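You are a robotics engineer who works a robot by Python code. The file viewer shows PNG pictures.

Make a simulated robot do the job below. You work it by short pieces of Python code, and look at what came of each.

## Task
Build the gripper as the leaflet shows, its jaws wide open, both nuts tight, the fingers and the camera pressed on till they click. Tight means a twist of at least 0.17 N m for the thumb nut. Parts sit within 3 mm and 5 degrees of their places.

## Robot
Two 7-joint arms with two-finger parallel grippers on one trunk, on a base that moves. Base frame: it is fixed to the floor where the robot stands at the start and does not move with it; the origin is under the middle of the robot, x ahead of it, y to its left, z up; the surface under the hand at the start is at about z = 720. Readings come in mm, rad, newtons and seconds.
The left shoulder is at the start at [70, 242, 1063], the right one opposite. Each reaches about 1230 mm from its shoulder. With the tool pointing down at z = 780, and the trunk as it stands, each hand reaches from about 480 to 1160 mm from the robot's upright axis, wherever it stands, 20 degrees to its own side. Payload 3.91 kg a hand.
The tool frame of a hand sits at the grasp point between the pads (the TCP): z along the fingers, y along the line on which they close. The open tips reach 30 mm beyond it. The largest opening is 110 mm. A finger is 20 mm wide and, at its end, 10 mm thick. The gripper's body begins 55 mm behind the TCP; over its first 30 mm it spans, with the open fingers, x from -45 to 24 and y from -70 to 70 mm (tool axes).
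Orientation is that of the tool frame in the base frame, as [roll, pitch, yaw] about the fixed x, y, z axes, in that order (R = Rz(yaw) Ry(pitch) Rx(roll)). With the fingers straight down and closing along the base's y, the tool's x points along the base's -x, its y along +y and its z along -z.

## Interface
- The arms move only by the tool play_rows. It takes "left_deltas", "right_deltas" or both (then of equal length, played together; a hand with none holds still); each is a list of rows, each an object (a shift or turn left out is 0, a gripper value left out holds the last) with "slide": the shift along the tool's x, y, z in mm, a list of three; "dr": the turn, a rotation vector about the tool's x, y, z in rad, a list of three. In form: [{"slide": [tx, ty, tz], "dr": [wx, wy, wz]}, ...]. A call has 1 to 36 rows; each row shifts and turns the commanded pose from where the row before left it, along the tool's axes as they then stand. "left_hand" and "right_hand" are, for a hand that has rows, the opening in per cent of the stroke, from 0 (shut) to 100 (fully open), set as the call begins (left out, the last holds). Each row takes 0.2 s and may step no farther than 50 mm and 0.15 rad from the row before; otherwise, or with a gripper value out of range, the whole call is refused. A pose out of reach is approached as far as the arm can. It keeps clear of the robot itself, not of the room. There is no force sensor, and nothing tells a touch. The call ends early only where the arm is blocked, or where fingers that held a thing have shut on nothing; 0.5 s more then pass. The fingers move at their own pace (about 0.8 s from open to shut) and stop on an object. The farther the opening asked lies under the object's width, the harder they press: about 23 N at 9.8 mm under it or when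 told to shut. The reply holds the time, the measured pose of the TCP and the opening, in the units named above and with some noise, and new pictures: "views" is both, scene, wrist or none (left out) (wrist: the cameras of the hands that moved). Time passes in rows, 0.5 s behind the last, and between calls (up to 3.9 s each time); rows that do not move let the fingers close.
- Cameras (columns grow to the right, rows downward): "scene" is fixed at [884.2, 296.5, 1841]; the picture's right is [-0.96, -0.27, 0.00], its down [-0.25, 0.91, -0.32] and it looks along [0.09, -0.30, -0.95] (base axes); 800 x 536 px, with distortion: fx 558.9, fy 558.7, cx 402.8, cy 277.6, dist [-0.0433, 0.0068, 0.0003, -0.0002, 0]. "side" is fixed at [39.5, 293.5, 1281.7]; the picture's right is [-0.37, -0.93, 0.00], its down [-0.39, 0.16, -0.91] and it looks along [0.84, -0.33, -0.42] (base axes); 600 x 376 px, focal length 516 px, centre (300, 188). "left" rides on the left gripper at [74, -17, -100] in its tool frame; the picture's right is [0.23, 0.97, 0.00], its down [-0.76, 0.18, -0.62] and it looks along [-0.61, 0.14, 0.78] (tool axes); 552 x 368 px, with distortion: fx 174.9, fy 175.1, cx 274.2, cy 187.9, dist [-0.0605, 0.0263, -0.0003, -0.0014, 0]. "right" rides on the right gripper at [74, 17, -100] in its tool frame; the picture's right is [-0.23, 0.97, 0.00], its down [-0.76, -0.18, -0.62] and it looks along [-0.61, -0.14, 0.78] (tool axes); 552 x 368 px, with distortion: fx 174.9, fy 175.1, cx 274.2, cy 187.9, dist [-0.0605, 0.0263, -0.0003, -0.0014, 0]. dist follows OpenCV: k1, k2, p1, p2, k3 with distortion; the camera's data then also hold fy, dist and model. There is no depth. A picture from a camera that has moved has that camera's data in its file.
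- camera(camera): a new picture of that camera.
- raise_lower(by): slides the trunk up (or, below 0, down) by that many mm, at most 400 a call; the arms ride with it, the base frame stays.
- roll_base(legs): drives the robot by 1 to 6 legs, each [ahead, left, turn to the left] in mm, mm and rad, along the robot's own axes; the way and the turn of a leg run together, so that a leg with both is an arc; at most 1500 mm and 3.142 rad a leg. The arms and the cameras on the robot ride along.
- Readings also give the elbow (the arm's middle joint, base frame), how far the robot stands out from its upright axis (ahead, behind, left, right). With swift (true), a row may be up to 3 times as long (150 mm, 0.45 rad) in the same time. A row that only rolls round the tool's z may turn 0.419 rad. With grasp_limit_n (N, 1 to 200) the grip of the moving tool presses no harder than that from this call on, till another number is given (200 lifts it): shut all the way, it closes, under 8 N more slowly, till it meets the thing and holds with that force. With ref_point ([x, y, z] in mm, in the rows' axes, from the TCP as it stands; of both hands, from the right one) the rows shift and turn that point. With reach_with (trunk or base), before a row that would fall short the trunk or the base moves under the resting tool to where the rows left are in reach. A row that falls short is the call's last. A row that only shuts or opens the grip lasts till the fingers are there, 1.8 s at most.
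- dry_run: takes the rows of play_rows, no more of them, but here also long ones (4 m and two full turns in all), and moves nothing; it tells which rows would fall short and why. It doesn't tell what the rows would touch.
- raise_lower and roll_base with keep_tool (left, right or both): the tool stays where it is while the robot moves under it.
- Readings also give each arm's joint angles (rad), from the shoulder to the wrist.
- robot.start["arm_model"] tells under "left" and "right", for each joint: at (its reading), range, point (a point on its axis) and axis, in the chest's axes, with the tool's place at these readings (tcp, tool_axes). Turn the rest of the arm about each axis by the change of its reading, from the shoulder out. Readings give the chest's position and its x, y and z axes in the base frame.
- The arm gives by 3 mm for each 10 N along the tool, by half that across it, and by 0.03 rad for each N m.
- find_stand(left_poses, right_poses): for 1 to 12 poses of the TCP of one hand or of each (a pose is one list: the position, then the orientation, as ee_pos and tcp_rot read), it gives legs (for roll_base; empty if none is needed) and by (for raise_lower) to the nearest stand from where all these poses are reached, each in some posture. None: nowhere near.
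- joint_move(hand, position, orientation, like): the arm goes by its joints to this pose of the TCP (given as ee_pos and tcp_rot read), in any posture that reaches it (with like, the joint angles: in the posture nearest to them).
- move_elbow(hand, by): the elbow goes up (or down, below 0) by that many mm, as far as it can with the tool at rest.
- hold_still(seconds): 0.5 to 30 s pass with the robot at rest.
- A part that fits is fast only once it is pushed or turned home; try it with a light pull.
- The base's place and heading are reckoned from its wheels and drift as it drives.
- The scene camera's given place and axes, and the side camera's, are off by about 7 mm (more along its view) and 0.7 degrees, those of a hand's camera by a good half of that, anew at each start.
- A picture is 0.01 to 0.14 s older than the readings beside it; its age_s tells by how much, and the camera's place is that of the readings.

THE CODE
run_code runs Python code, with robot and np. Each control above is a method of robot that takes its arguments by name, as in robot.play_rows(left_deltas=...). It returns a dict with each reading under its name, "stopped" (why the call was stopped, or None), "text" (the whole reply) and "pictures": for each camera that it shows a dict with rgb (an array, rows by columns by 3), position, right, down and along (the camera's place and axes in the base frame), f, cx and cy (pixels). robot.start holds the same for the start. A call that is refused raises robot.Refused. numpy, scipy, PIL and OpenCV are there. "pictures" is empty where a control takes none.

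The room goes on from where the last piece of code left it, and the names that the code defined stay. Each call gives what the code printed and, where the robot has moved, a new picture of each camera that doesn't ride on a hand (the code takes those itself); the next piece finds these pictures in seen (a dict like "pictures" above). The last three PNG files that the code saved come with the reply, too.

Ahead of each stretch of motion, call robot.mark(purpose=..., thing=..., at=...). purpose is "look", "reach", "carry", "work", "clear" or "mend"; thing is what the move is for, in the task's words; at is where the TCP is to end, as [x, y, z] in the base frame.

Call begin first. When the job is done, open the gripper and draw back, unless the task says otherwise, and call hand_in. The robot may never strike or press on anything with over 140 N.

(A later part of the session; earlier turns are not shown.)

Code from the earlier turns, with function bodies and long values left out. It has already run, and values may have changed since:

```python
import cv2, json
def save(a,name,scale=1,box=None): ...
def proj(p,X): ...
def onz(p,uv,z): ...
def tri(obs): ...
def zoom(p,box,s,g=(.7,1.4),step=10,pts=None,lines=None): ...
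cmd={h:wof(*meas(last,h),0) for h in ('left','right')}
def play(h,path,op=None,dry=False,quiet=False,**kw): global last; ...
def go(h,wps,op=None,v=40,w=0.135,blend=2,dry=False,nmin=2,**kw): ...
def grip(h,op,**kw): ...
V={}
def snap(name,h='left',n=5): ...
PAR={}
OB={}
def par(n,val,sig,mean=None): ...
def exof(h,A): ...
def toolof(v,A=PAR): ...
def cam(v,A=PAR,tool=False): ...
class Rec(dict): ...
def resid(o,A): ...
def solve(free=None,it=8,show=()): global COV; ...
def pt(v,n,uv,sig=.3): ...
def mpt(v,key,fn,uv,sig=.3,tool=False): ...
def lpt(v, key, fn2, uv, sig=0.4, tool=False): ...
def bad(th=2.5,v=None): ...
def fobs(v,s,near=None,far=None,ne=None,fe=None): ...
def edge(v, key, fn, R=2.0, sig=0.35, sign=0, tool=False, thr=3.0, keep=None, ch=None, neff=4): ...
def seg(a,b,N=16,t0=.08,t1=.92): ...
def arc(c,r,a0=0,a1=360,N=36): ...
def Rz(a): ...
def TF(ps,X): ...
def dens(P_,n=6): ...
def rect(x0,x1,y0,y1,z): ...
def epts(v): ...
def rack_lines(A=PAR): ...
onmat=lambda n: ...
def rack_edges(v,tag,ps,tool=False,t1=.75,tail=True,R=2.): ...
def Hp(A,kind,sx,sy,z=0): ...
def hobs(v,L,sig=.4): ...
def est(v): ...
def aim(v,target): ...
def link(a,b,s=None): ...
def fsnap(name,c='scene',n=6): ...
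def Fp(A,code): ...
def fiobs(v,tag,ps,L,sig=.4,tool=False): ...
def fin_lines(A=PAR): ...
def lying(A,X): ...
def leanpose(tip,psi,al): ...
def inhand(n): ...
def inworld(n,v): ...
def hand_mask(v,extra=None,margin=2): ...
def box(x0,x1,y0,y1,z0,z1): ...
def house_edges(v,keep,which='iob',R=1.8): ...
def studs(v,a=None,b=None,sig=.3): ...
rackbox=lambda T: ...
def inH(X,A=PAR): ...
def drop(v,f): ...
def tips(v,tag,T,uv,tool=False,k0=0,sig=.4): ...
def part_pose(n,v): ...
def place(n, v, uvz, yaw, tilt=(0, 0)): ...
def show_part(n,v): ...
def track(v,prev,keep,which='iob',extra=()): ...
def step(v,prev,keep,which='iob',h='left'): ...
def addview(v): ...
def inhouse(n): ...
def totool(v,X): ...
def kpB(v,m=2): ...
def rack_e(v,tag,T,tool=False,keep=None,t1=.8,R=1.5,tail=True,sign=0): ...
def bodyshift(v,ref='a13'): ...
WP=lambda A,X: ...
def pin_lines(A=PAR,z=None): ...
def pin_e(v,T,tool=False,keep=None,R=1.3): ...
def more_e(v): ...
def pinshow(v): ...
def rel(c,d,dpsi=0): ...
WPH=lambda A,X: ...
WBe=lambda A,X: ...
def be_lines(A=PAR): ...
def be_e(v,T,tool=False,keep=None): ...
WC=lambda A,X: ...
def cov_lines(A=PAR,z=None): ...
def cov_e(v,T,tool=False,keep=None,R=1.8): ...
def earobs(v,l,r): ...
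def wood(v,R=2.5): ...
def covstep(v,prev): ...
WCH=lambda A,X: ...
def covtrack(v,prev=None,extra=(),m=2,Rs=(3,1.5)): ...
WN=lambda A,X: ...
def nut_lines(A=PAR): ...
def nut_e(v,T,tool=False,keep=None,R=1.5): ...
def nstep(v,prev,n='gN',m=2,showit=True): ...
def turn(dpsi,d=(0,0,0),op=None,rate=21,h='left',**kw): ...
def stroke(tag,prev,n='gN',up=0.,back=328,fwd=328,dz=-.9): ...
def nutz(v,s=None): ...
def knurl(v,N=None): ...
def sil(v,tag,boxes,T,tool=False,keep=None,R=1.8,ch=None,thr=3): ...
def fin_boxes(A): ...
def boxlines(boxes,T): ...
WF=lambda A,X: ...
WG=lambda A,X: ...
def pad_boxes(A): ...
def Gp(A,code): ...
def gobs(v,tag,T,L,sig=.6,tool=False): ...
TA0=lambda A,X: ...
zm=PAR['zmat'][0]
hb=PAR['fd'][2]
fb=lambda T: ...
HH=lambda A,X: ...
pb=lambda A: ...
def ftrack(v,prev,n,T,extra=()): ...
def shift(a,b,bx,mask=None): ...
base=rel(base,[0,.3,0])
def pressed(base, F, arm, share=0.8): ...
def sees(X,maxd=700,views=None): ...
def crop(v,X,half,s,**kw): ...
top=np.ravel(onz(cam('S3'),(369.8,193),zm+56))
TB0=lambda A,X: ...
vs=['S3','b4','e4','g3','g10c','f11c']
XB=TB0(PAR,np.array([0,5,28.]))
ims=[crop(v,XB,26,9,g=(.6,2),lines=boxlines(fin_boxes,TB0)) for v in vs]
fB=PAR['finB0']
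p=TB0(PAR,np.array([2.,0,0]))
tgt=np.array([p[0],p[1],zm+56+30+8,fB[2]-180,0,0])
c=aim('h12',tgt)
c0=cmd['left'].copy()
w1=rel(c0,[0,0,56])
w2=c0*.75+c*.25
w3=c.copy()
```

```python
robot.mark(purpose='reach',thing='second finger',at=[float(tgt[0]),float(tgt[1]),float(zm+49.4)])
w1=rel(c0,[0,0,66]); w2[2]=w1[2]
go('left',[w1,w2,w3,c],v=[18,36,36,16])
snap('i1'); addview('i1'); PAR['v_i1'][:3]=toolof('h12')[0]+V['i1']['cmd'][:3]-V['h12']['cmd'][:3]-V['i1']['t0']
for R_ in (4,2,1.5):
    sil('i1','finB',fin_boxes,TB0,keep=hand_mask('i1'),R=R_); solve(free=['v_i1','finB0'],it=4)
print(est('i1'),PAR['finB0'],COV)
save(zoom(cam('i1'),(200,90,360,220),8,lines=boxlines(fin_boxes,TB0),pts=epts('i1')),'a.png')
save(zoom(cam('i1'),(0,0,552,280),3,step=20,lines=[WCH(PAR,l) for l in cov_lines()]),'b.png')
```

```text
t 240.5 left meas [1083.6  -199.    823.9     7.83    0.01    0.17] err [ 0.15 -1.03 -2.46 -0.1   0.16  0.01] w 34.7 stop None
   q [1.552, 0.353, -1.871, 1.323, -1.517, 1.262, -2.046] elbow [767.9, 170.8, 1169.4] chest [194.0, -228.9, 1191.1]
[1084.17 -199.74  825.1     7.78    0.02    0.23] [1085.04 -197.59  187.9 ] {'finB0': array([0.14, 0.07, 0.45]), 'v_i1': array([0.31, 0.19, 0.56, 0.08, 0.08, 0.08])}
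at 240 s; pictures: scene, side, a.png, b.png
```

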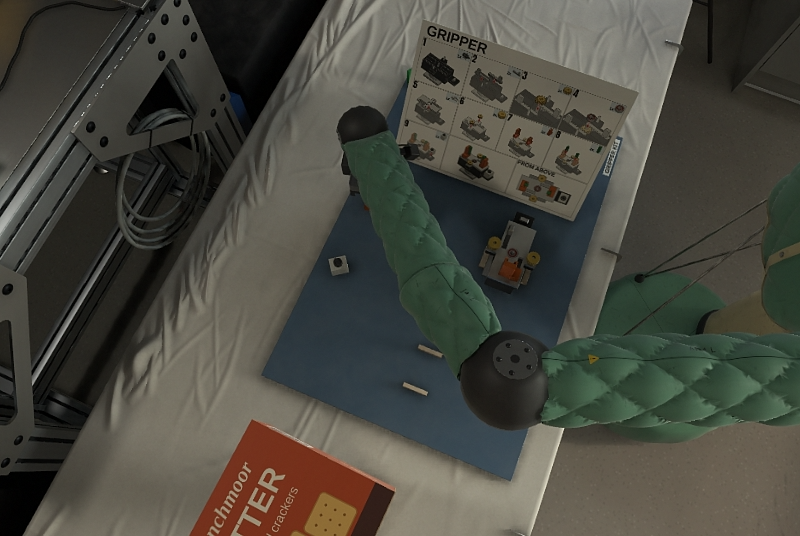

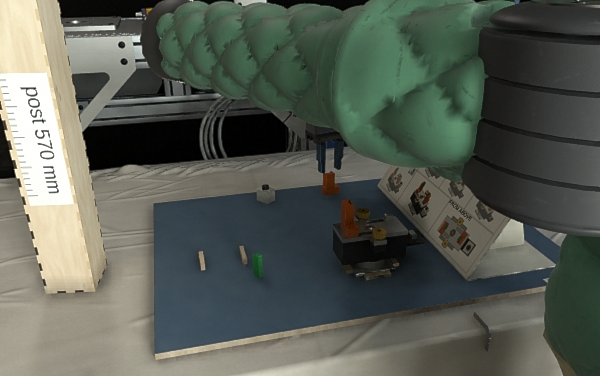

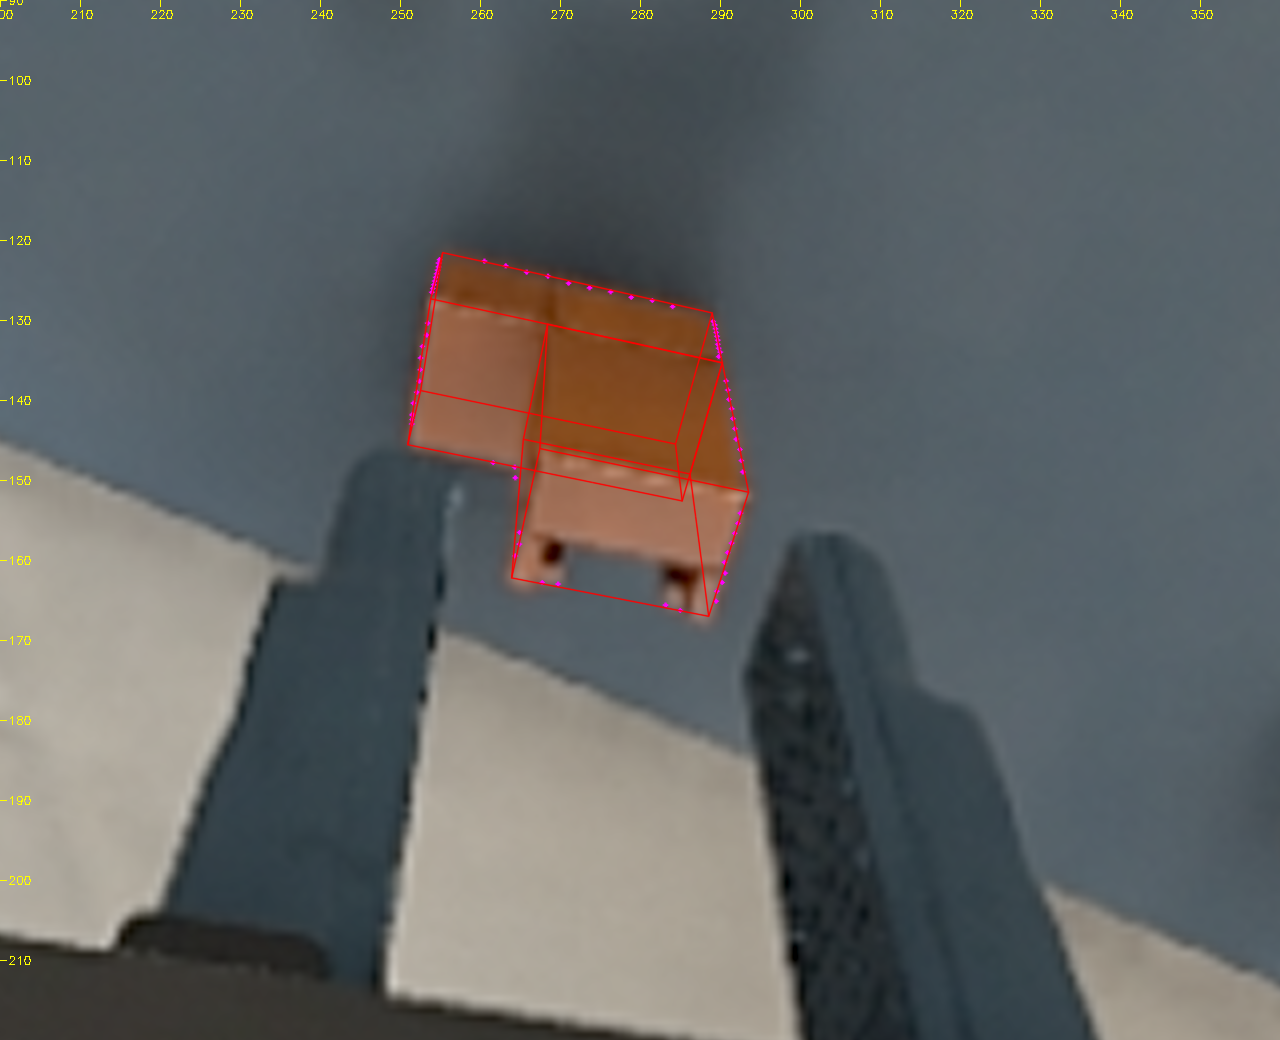

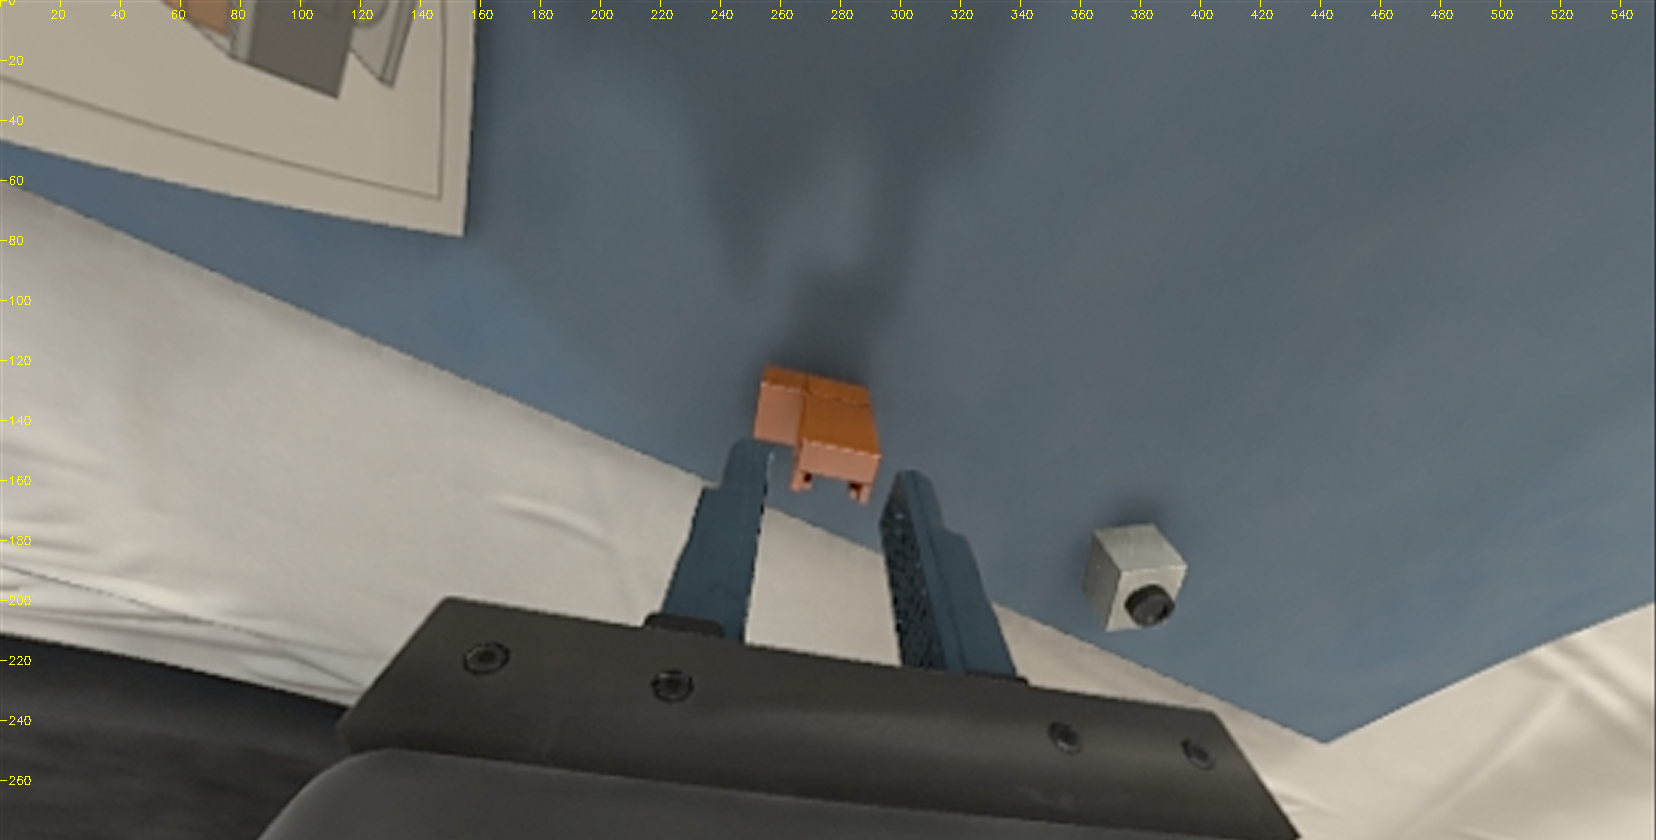

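```python
fsnap('S4','scene'); fsnap('D12','side')
p=TB0(PAR,np.array([1.7,0,0])); tgt=np.array([p[0],p[1],zm+30+hb+1.,PAR['finB0'][2]-180,0,0]); c=aim('i1',tgt); print(tgt,c)
w=c.copy(); w[2]+=30
go('left',[w,c],v=14)
snap('i2'); addview('i2'); link('i1','i2')
PAR['v_i2'][:3]=toolof('i1')[0]+V['i2']['cmd'][:3]-V['i1']['cmd'][:3]-V['i2']['t0']
for R_ in (3,1.5):
    sil('i2','finB',fin_boxes,TB0,keep=hand_mask('i2'),R=R_); solve(free=['v_i2','v_i1'],it=4)
print(est('i2'),COV)
save(np.hstack([zoom(cam('i2'),(230,120,320,210),8,lines=boxlines(fin_boxes,TB0),pts=epts('i2')),zoom(cam('i2'),(230,120,320,210),8)]),'a.png')
```

```text
[1083.35 -197.82  780.84    7.9     0.      0.  ] [1082.63 -196.05  782.09    8.04   -0.16   -0.07]
t 241.9 left meas [1082.7  -196.7   779.7     7.65   -0.     -0.23] err [ 0.07 -0.65 -2.39 -0.39  0.16 -0.16] w 34.6 stop None
   q [1.504, 0.342, -1.885, 1.295, -1.55, 1.22, -2.051] elbow [767.7, 170.9, 1147.9] chest [194.1, -229.4, 1191.6]
[1083.1  -197.16  780.5     7.74    0.02   -0.16] {'v_i1': array([0.23, 0.15, 0.42, 0.08, 0.08, 0.08]), 'v_i2': array([0.23, 0.13, 0.36, 0.08, 0.08, 0.08])}
at 242 s; pictures: scene, side, a.png
```

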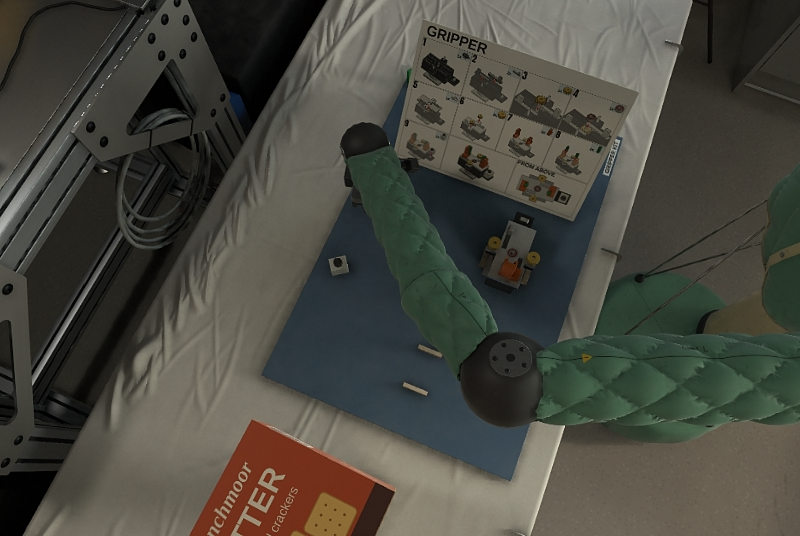

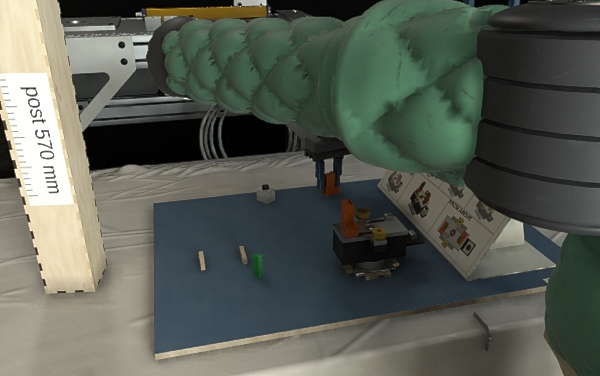

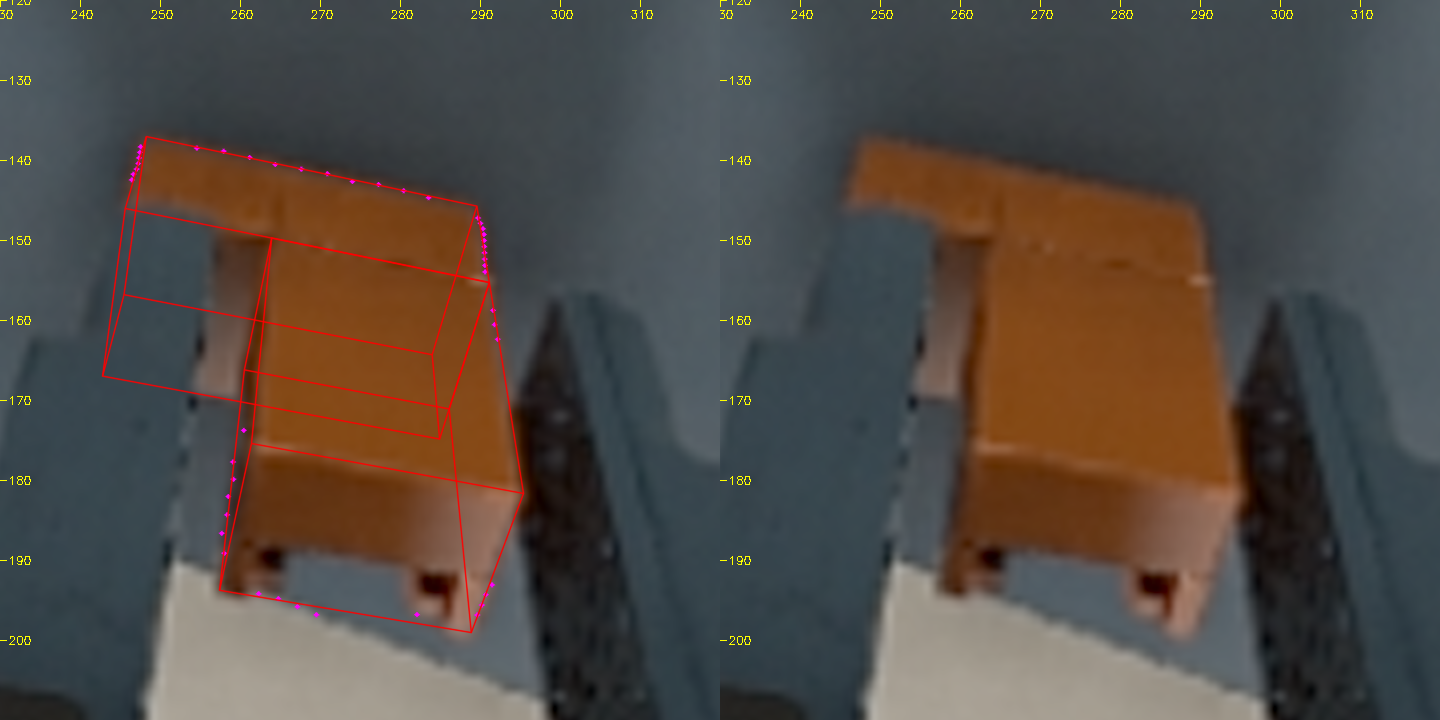

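```python
grip('left',0)
snap('i3'); addview('i3'); link('i2','i3',.2)
PAR['v_i3'][:3]=toolof('i2')[0]-V['i3']['t0']
par('gFB',[1.9,0,-(30+hb+.6),180,0,0],[2,.3,2,.5,.5,.5]); TFB=inhand('gFB')
OB[('c','matFB')]={'raw':lambda A:(inworld('gFB','i3')(A,np.array([[10,27,0],[-10,27,0],[0,-11,0.]]))[:,2]-A['zmat'][0])/.1}
hm=hand_mask('i3',margin=1)
for R_ in (3,1.5):
    sil('i3','finB',fin_boxes,TFB,tool=True,keep=lambda q:hm(q)&(q[:,1]<190),R=R_); solve(free=['v_i3','gFB'],it=4,show=['gFB'])
save(zoom(cam('i3',tool=True),(230,120,320,210),8,lines=boxlines(fin_boxes,TFB),pts=epts('i3')),'a.png')
assert abs(V['i3']['w']-23.4)<.6 and abs(PAR['gFB'][0]-1.9)<1
c=place('gFB','i3',[44,0,28],0); c+= (est('i3')-V['i3']['cmd'])-(est('h4')-V['h4']['cmd']); print(c)
robot.mark(purpose='carry',thing='second finger',at=[float(c[0]),float(c[1]),float(c[2]-19.5)])
c0=cmd['left'].copy(); w1=c0.copy(); w1[2]+=30; w2=(c0*.5+c*.5); w2[2]=c[2]+14; w3=c.copy(); w3[2]+=14
go('left',[w1,w2,w3,c],v=[22,36,36,12])
FAH=lambda A,X:TF(A['H'],TF(A['finAH'],X)); par('finAH',[-44,0,9,180,0,0],[1,1,.5,1,1,1])
mA=lambda v:[totool(v,FAH(PAR,b)) for b in fin_boxes(PAR)]
snap('i4'); addview('i4')
covtrack('i4','h4',fb(TFB)+mA('i4'),Rs=(4,2,1.5)); print(est('i4'),est('i4')-cmd['left'],COV); show_part('gFB','i4')
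save(zoom(cam('i4'),(160,20,400,240),5,lines=boxlines(fin_boxes,inworld('gFB','i4')),pts=epts('i4')),'b.png')
fsnap('D13','side'); a=zoom(cam('D13'),(370,190,420,240),14,g=(.6,2.2)); b=zoom(cam('D13'),(370,190,420,240),14,g=(.6,2.2),lines=boxlines(pb,HH)+boxlines(fin_boxes,inworld('gFB','i4')))
save(np.hstack([a,b]),'c.png')
```

```text
t 242.7 left meas [1082.6  -196.4   779.8     7.77   -0.25   -0.09] err [-0.03 -0.35 -2.29 -0.28 -0.09 -0.02] w 23.5 stop None
   q [1.503, 0.344, -1.883, 1.295, -1.55, 1.22, -2.053] elbow [768.4, 165.0, 1145.9] chest [194.0, -229.3, 1191.5]
gFB [  2.42   0.09 -49.24 179.84   0.18   0.05] +- [0.2  0.15 0.21 0.45 0.18 0.32]
gFB [  2.41   0.1  -49.24 179.87   0.18   0.05] +- [0.2  0.14 0.21 0.45 0.18 0.32]
[ 765.57 -188.19  881.21   83.4    -0.11   -0.39]
t 246.2 left meas [ 765.7  -187.2   878.6    83.23    0.1    -0.1 ] err [ 0.13  0.99 -2.61 -0.18  0.21  0.28] w 23.5 stop None
   q [1.667, 0.588, -1.927, 2.159, -1.688, 1.274, -0.119] elbow [715.5, 290.1, 1223.3] chest [191.9, -230.3, 1191.8]
[ 765.85 -188.48  879.09   83.23    0.06   -0.11] [ 0.28 -0.28 -2.12 -0.18  0.16  0.28] {'v_i4': array([0.2 , 0.29, 0.63, 0.08, 0.08, 0.08])}
gFB i4 uvz [44.33 -0.41 27.09] yaw 0.01 z axis (deg) [0.02 0.08]
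at 246 s; pictures: scene, side, a.png, b.png, c.png
```

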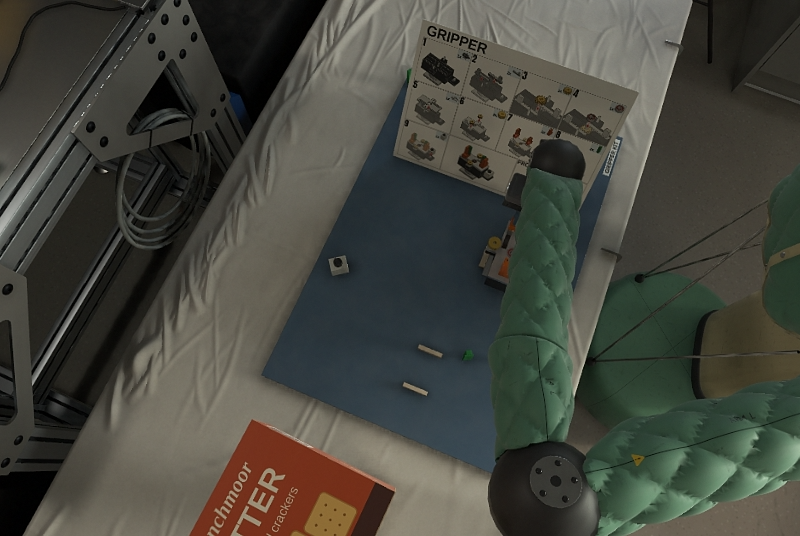

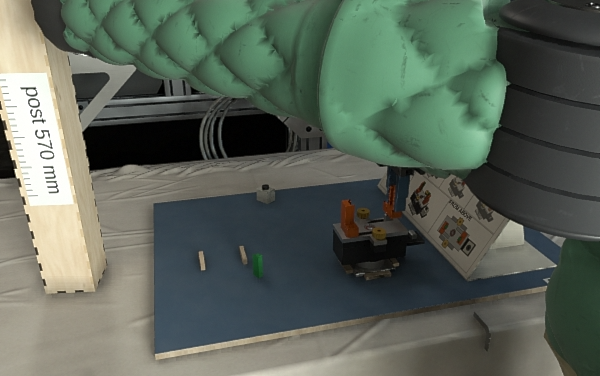

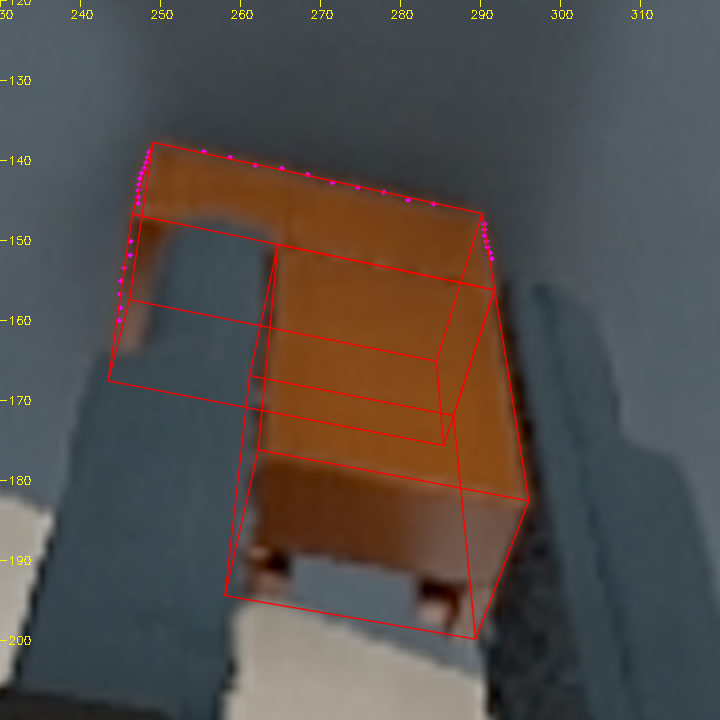

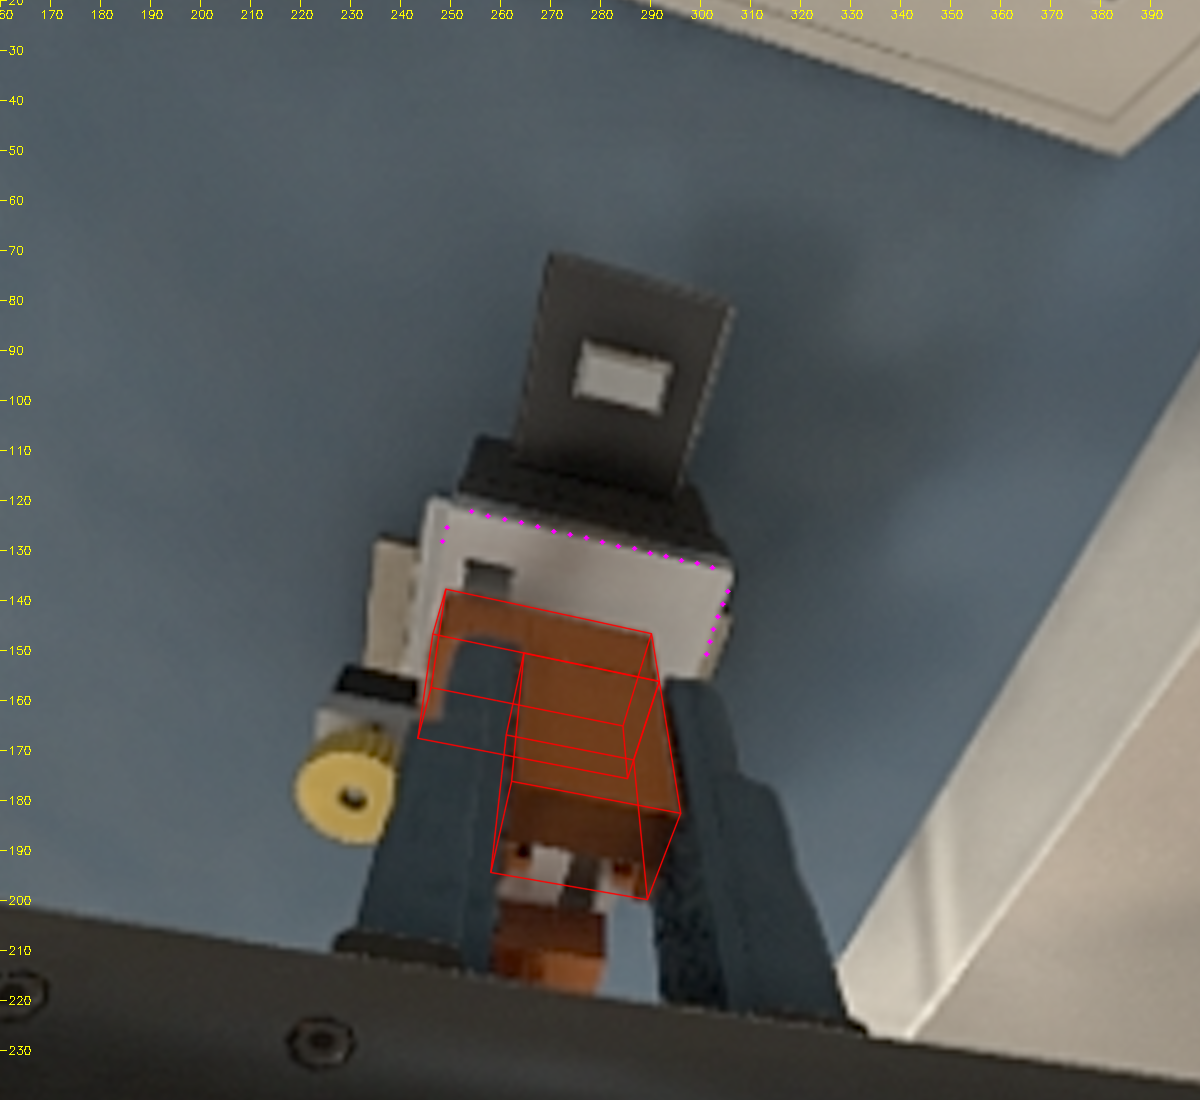

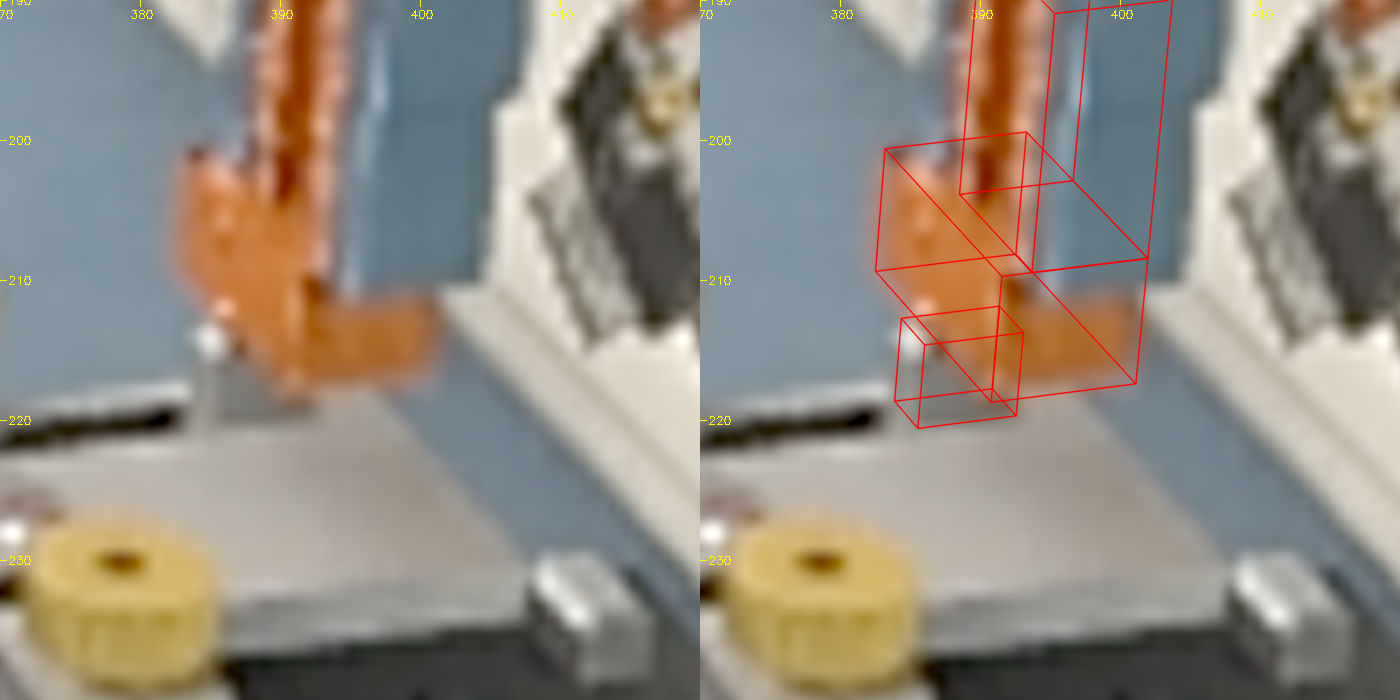

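```python
Xp=HH(PAR,np.array([84,0,-5.])); print(sees(Xp,330))
print(inH(np.ravel(tri([(cam('i4'),(307.3,82)),(cam('D8'),(424,240.5))])[0] if isinstance(tri([(cam('i4'),(307.3,82)),(cam('D8'),(424,240.5))]),tuple) else tri([(cam('i4'),(307.3,82)),(cam('D8'),(424,240.5))]))))
```

```text
[('a10', array([ 40., 252.]), 330), ('a12', array([ 19., 268.]), 324), ('c1', array([486., 135.]), 146), ('c2', array([526., 146.]), 139), ('c3', array([526., 146.]), 139), ('e4', array([261., 204.]), 229), ('e5', array([260., 209.]), 222), ('f5', array([375., 110.]), 183), ('f6', array([377., 111.]), 180), ('f7', array([377., 111.]), 180), ('f11b', array([369.,  80.]), 168), ('f11c', array([175., 100.]), 172), ('f12b', array([369.,  80.]), 169), ('f12c', array([176., 100.]), 173), ('f12d', array([197., 182.]), 206), ('f12e', array([221., 203.]), 218), ('g6', array([199., 184.]), 208), ('g7b', array([200., 184.]), 209), ('g8b', array([199., 185.]), 208), ('g9b', array([199., 185.]), 206), ('g10b', array([374.,  92.]), 169), ('g10c', array([276.,  19.]), 150), ('g10d', array([218.,  36.]), 154), ('g10e', array([181.,  79.]), 165), ('g11', array([182.,  80.]), 165), ('i4', array([284., 103.]), 188)]
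[103.93 -19.71 -25.45]
at 246 s; pictures: none, as the robot has not moved
```

```python
Xp=HH(PAR,np.array([86,0,-18.]))
ims=[crop(v,Xp,35,10,g=(.6,2)) for v in ['i4','f6','f11b','f11c']]
save(np.vstack([np.hstack(ims[:2]),np.hstack(ims[2:])]),'a.png')
ims=[crop(v,Xp,35,10,g=(.6,2)) for v in ['g10b','g10d','g10e','c1']]
save(np.vstack([np.hstack(ims[:2]),np.hstack(ims[2:])]),'b.png')
```

```text
at 246 s; pictures: a.png, b.png
```

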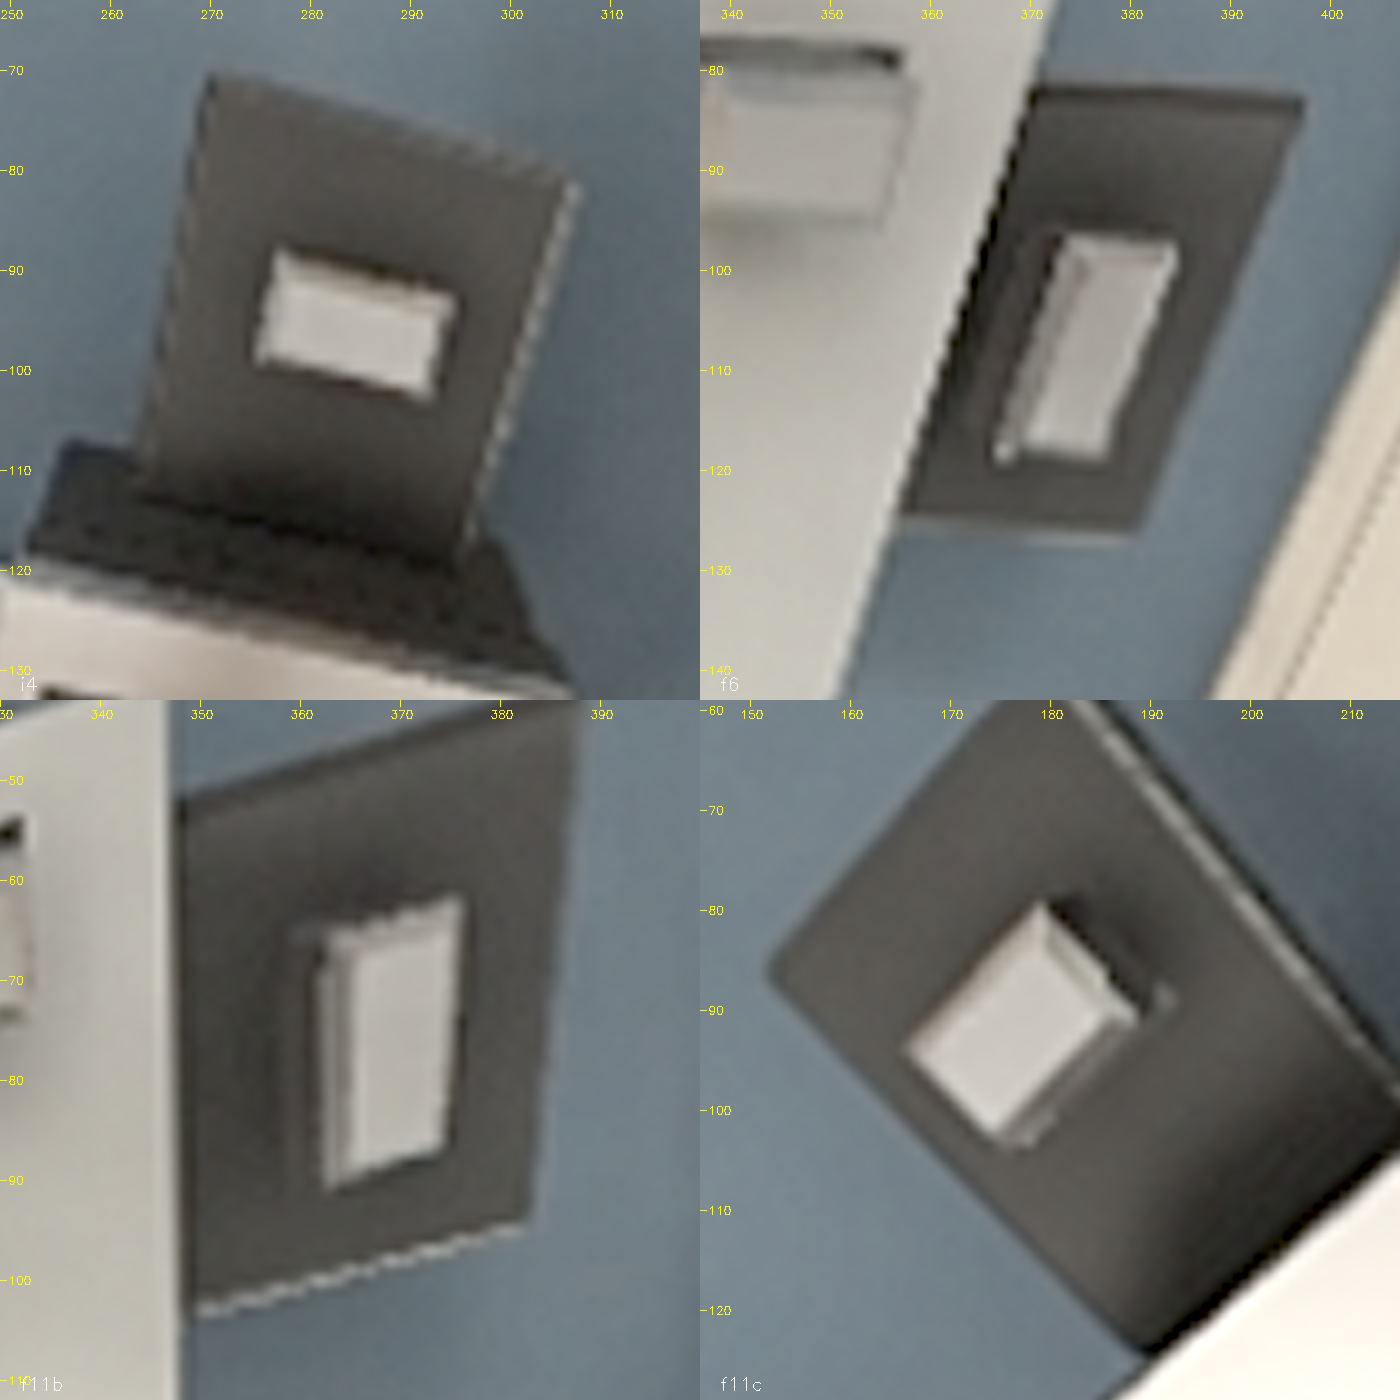

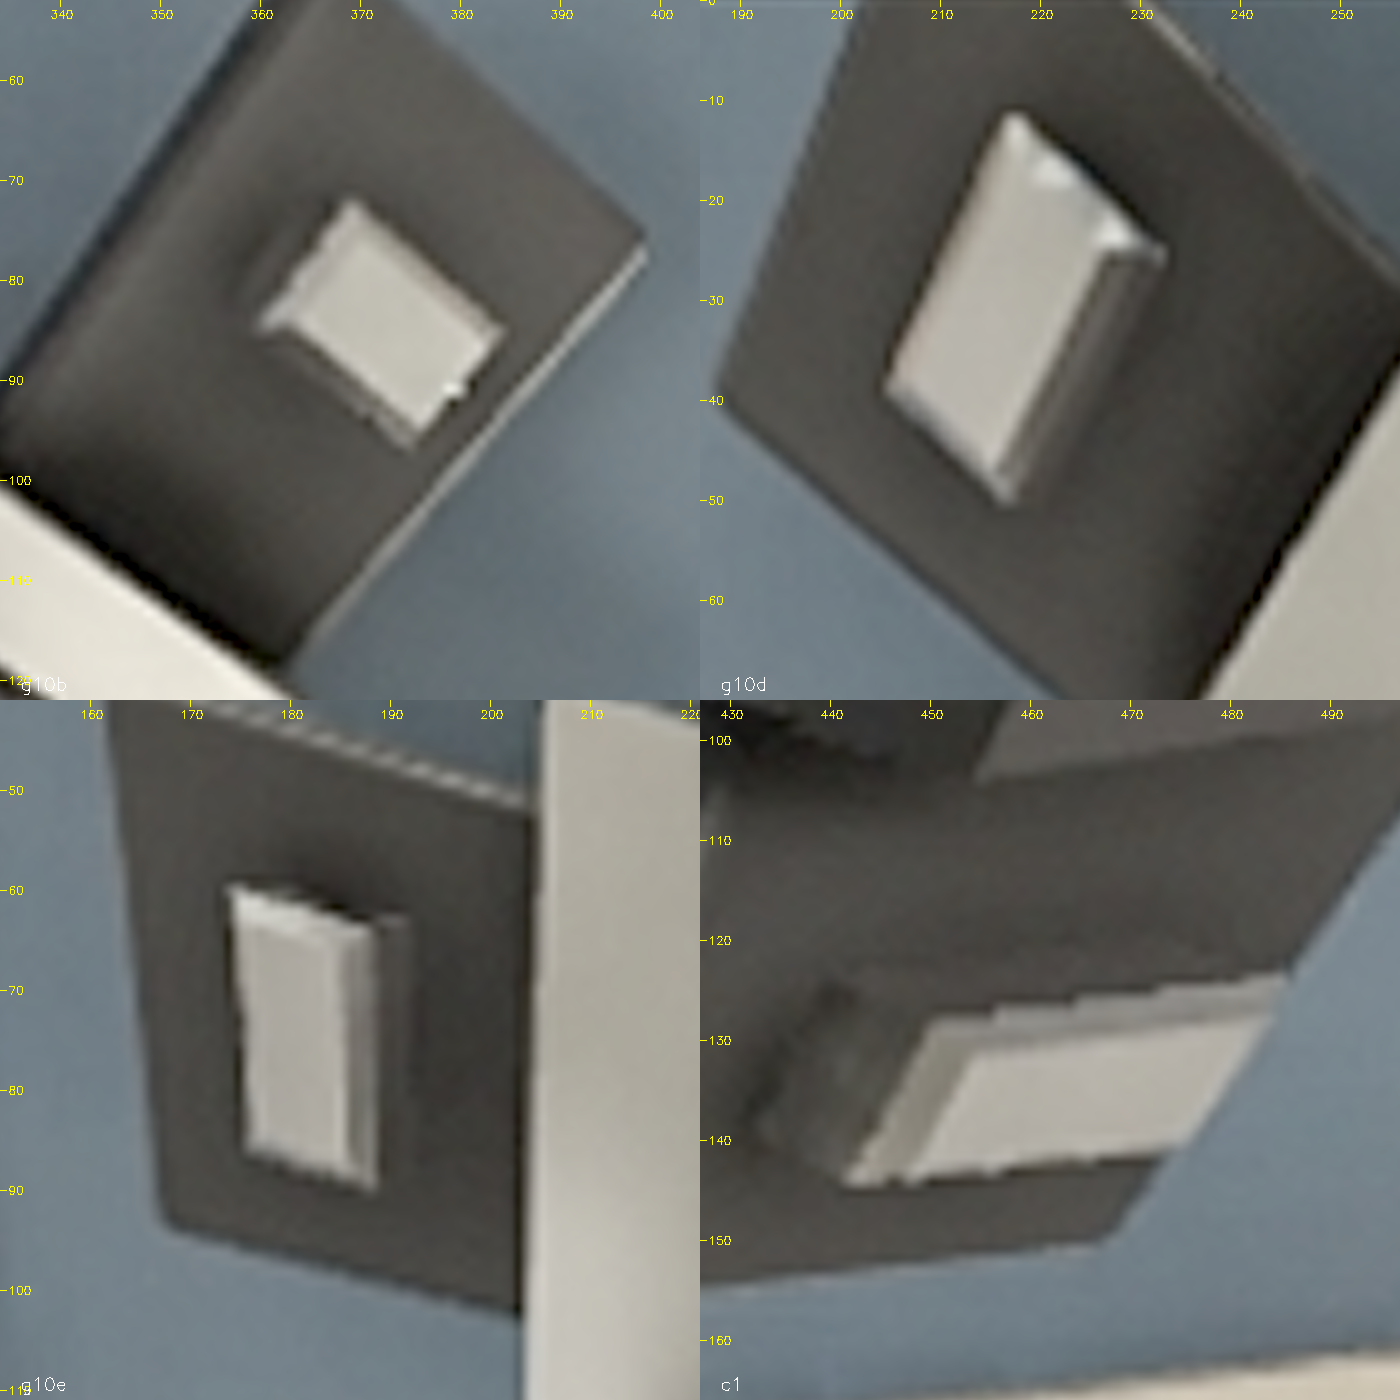

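```python
par('peg',[85,0,-13,5.5,9.5],[5,2,5,2,2]); par('shelf',[104,20,-25],[4,3,5])
PG={'i4':{(1,1):(276.6,87.7),(1,-1):(295.0,92.3),(-1,1):(274.5,99.2),(-1,-1):(292.1,103.2)},
'f6':{(-1,1):(373.0,96.2),(1,1):(385.0,97.0),(-1,-1):(366.4,119.2),(1,-1):(377.5,119.3)},
'f11b':{(-1,1):(361.6,65.2),(1,1):(376.4,61.3),(-1,-1):(362.5,91.2),(1,-1):(374.6,86.5)},
'f11c':{(1,1):(165.2,94.1),(1,-1):(179.0,78.8),(-1,-1):(189.1,91.0),(-1,1):(176.0,104.3)},
'g10b':{(1,1):(369.2,71.6),(1,-1):(384.6,85.0),(-1,-1):(375.2,97.0),(-1,1):(359.6,84.7)},
'g10e':{(1,-1):(173.6,59.2),(-1,-1):(188.1,63.3),(-1,1):(188.7,90.2),(1,1):(175.5,86.7)},
'c1':{(-1,-1):(449.8,127.7),(-1,1):(486.5,123.0),(1,-1):(441.0,144.6)}}
SH={'i4':{1:(269.8,70.0),-1:(307.4,81.2)},'f6':{-1:(380.6,127.5)},'f11b':{-1:(383.0,94.7)},'f11c':{1:(151.2,86.3)},'g10b':{-1:(399.3,76.3)},'g10d':{1:(186.8,40.0)},'g10e':{1:(167.0,94.2)},'c1':{1:(468.3,150.4)}}
pegc=lambda A,su,sv:np.array([A['peg'][0]+su*A['peg'][3],A['peg'][1]+sv*A['peg'][4],A['peg'][2]])
for v,L in PG.items():
    for (su,sv),uv in L.items(): mpt(v,('peg',su,sv),lambda A,su=su,sv=sv:HH(A,pegc(A,su,sv)),uv,.35)
for v,L in SH.items():
    for sv,uv in L.items(): mpt(v,('shelf',sv),lambda A,sv=sv:HH(A,A['shelf']*[1,sv,1]),uv,.45)
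print({v:sum(1 for k in OB if k[0]==v) for v in list(PG)+['g10d']})
drop('i4',lambda k:k[0]=='cov' and k[1:]!=(2,-1))
solve(free=['peg','shelf']+['v_'+v for v in list(PG)+['g10d']],show=['peg','shelf'])
for k,o in OB.items():
    if len(k)==2 and isinstance(k[1],tuple) and k[1][0] in('peg','shelf'): print(k,(resid(o,PAR)*o['sig']).round(1),end='; ')
print(); print(est('i4'),est('i4')-cmd['left'],COV['v_i4']); show_part('gFB','i4')
def shelf_lines():
    up,vp,zr,a,b=PAR['peg']; us,ws,zs=PAR['shelf']; return [HH(PAR,rect(up-a,up+a,vp-b,vp+b,zr)),HH(PAR,rect(63.5,us,-ws,ws,zs))]
save(np.hstack([zoom(cam('i4'),(235,60,315,160),9,g=(.6,1.8)),zoom(cam('i4'),(235,60,315,160),9,g=(.6,1.8),lines=shelf_lines()+boxlines(pb,HH)+[WCH(PAR,l) for l in cov_lines()],pts=epts('i4'))]),'a.png')
```

```text
{'i4': 9, 'f6': 21, 'f11b': 23, 'f11c': 28, 'g10b': 17, 'g10e': 21, 'c1': 31, 'g10d': 18}
peg [ 88.15  -0.02 -16.19   5.27   9.33] +- [0.08 0.07 0.16 0.05 0.05]
shelf [105.43  19.6  -25.01] +- [0.17 0.2  0.36]
('i4', ('peg', 1, 1)) [ 0.3 -0. ]; ('i4', ('peg', 1, -1)) [-0.   0.1]; ('i4', ('peg', -1, 1)) [-0.  -0.4]; ('i4', ('peg', -1, -1)) [-0.1  0.1]; ('f6', ('peg', -1, 1)) [0.6 0.4]; ('f6', ('peg', 1, 1)) [0.3 0.3]; ('f6', ('peg', -1, -1)) [-0.2 -0.6]; ('f6', ('peg', 1, -1)) [-0.4 -0.2]; ('f11b', ('peg', -1, 1)) [0.4 0.1]; ('f11b', ('peg', 1, 1)) [-0.2 -0.1]; ('f11b', ('peg', -1, -1)) [-1.1  0. ]; ('f11b', ('peg', 1, -1)) [-0.2  1.3]; ('f11c', ('peg', 1, 1)) [-0.2 -0.4]; ('f11c', ('peg', 1, -1)) [-0.   0.2]; ('f11c', ('peg', -1, -1)) [ 0.3 -0.1]; ('f11c', ('peg', -1, 1)) [-0.5  0.3]; ('g10b', ('peg', 1, 1)) [-0.2 -0.3]; ('g10b', ('peg', 1, -1)) [0.3 0.1]; ('g10b', ('peg', -1, -1)) [-0.4  0.3]; ('g10b', ('peg', -1, 1)) [-0.5 -0.1]; ('g10e', ('peg', 1, -1)) [0.2 0.1]; ('g10e', ('peg', -1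, -1)) [0.2 0.2]; ('g10e', ('peg', -1, 1)) [ 0.3 -0.1]; ('g10e', ('peg', 1, 1)) [ 0.2 -0.2]; ('c1', ('peg', -1, -1)) [-0.1  0.5]; ('c1', ('peg', -1, 1)) [-0.   0.2]; ('c1', ('peg', 1, -1)) [0.2 0.5]; ('i4', ('shelf', 1)) [-0.4  0.3]; ('i4', ('shelf', -1)) [-0.1 -0.5]; ('f6', ('shelf', -1)) [-0.  -0.1]; ('f11b', ('shelf', -1)) [-0.1  0.2]; ('f11c', ('shelf', 1)) [-0.3  0.3]; ('g10b', ('shelf', -1)) [0.1 0.1]; ('g10d', ('shelf', 1)) [0.1 0. ]; ('g10e', ('shelf', 1)) [-0.1 -0.4]; ('c1', ('shelf', 1)) [-0.1  0.1]; 
[ 765.75 -188.21  878.8    83.24    0.06   -0.11] [ 0.19 -0.01 -2.41 -0.17  0.16  0.28] [0.21 0.24 0.71 0.08 0.08 0.08]
gFB i4 uvz [44.07 -0.54 26.8 ] yaw 0.02 z axis (deg) [0.02 0.08]
at 246 s; pictures: a.png
```

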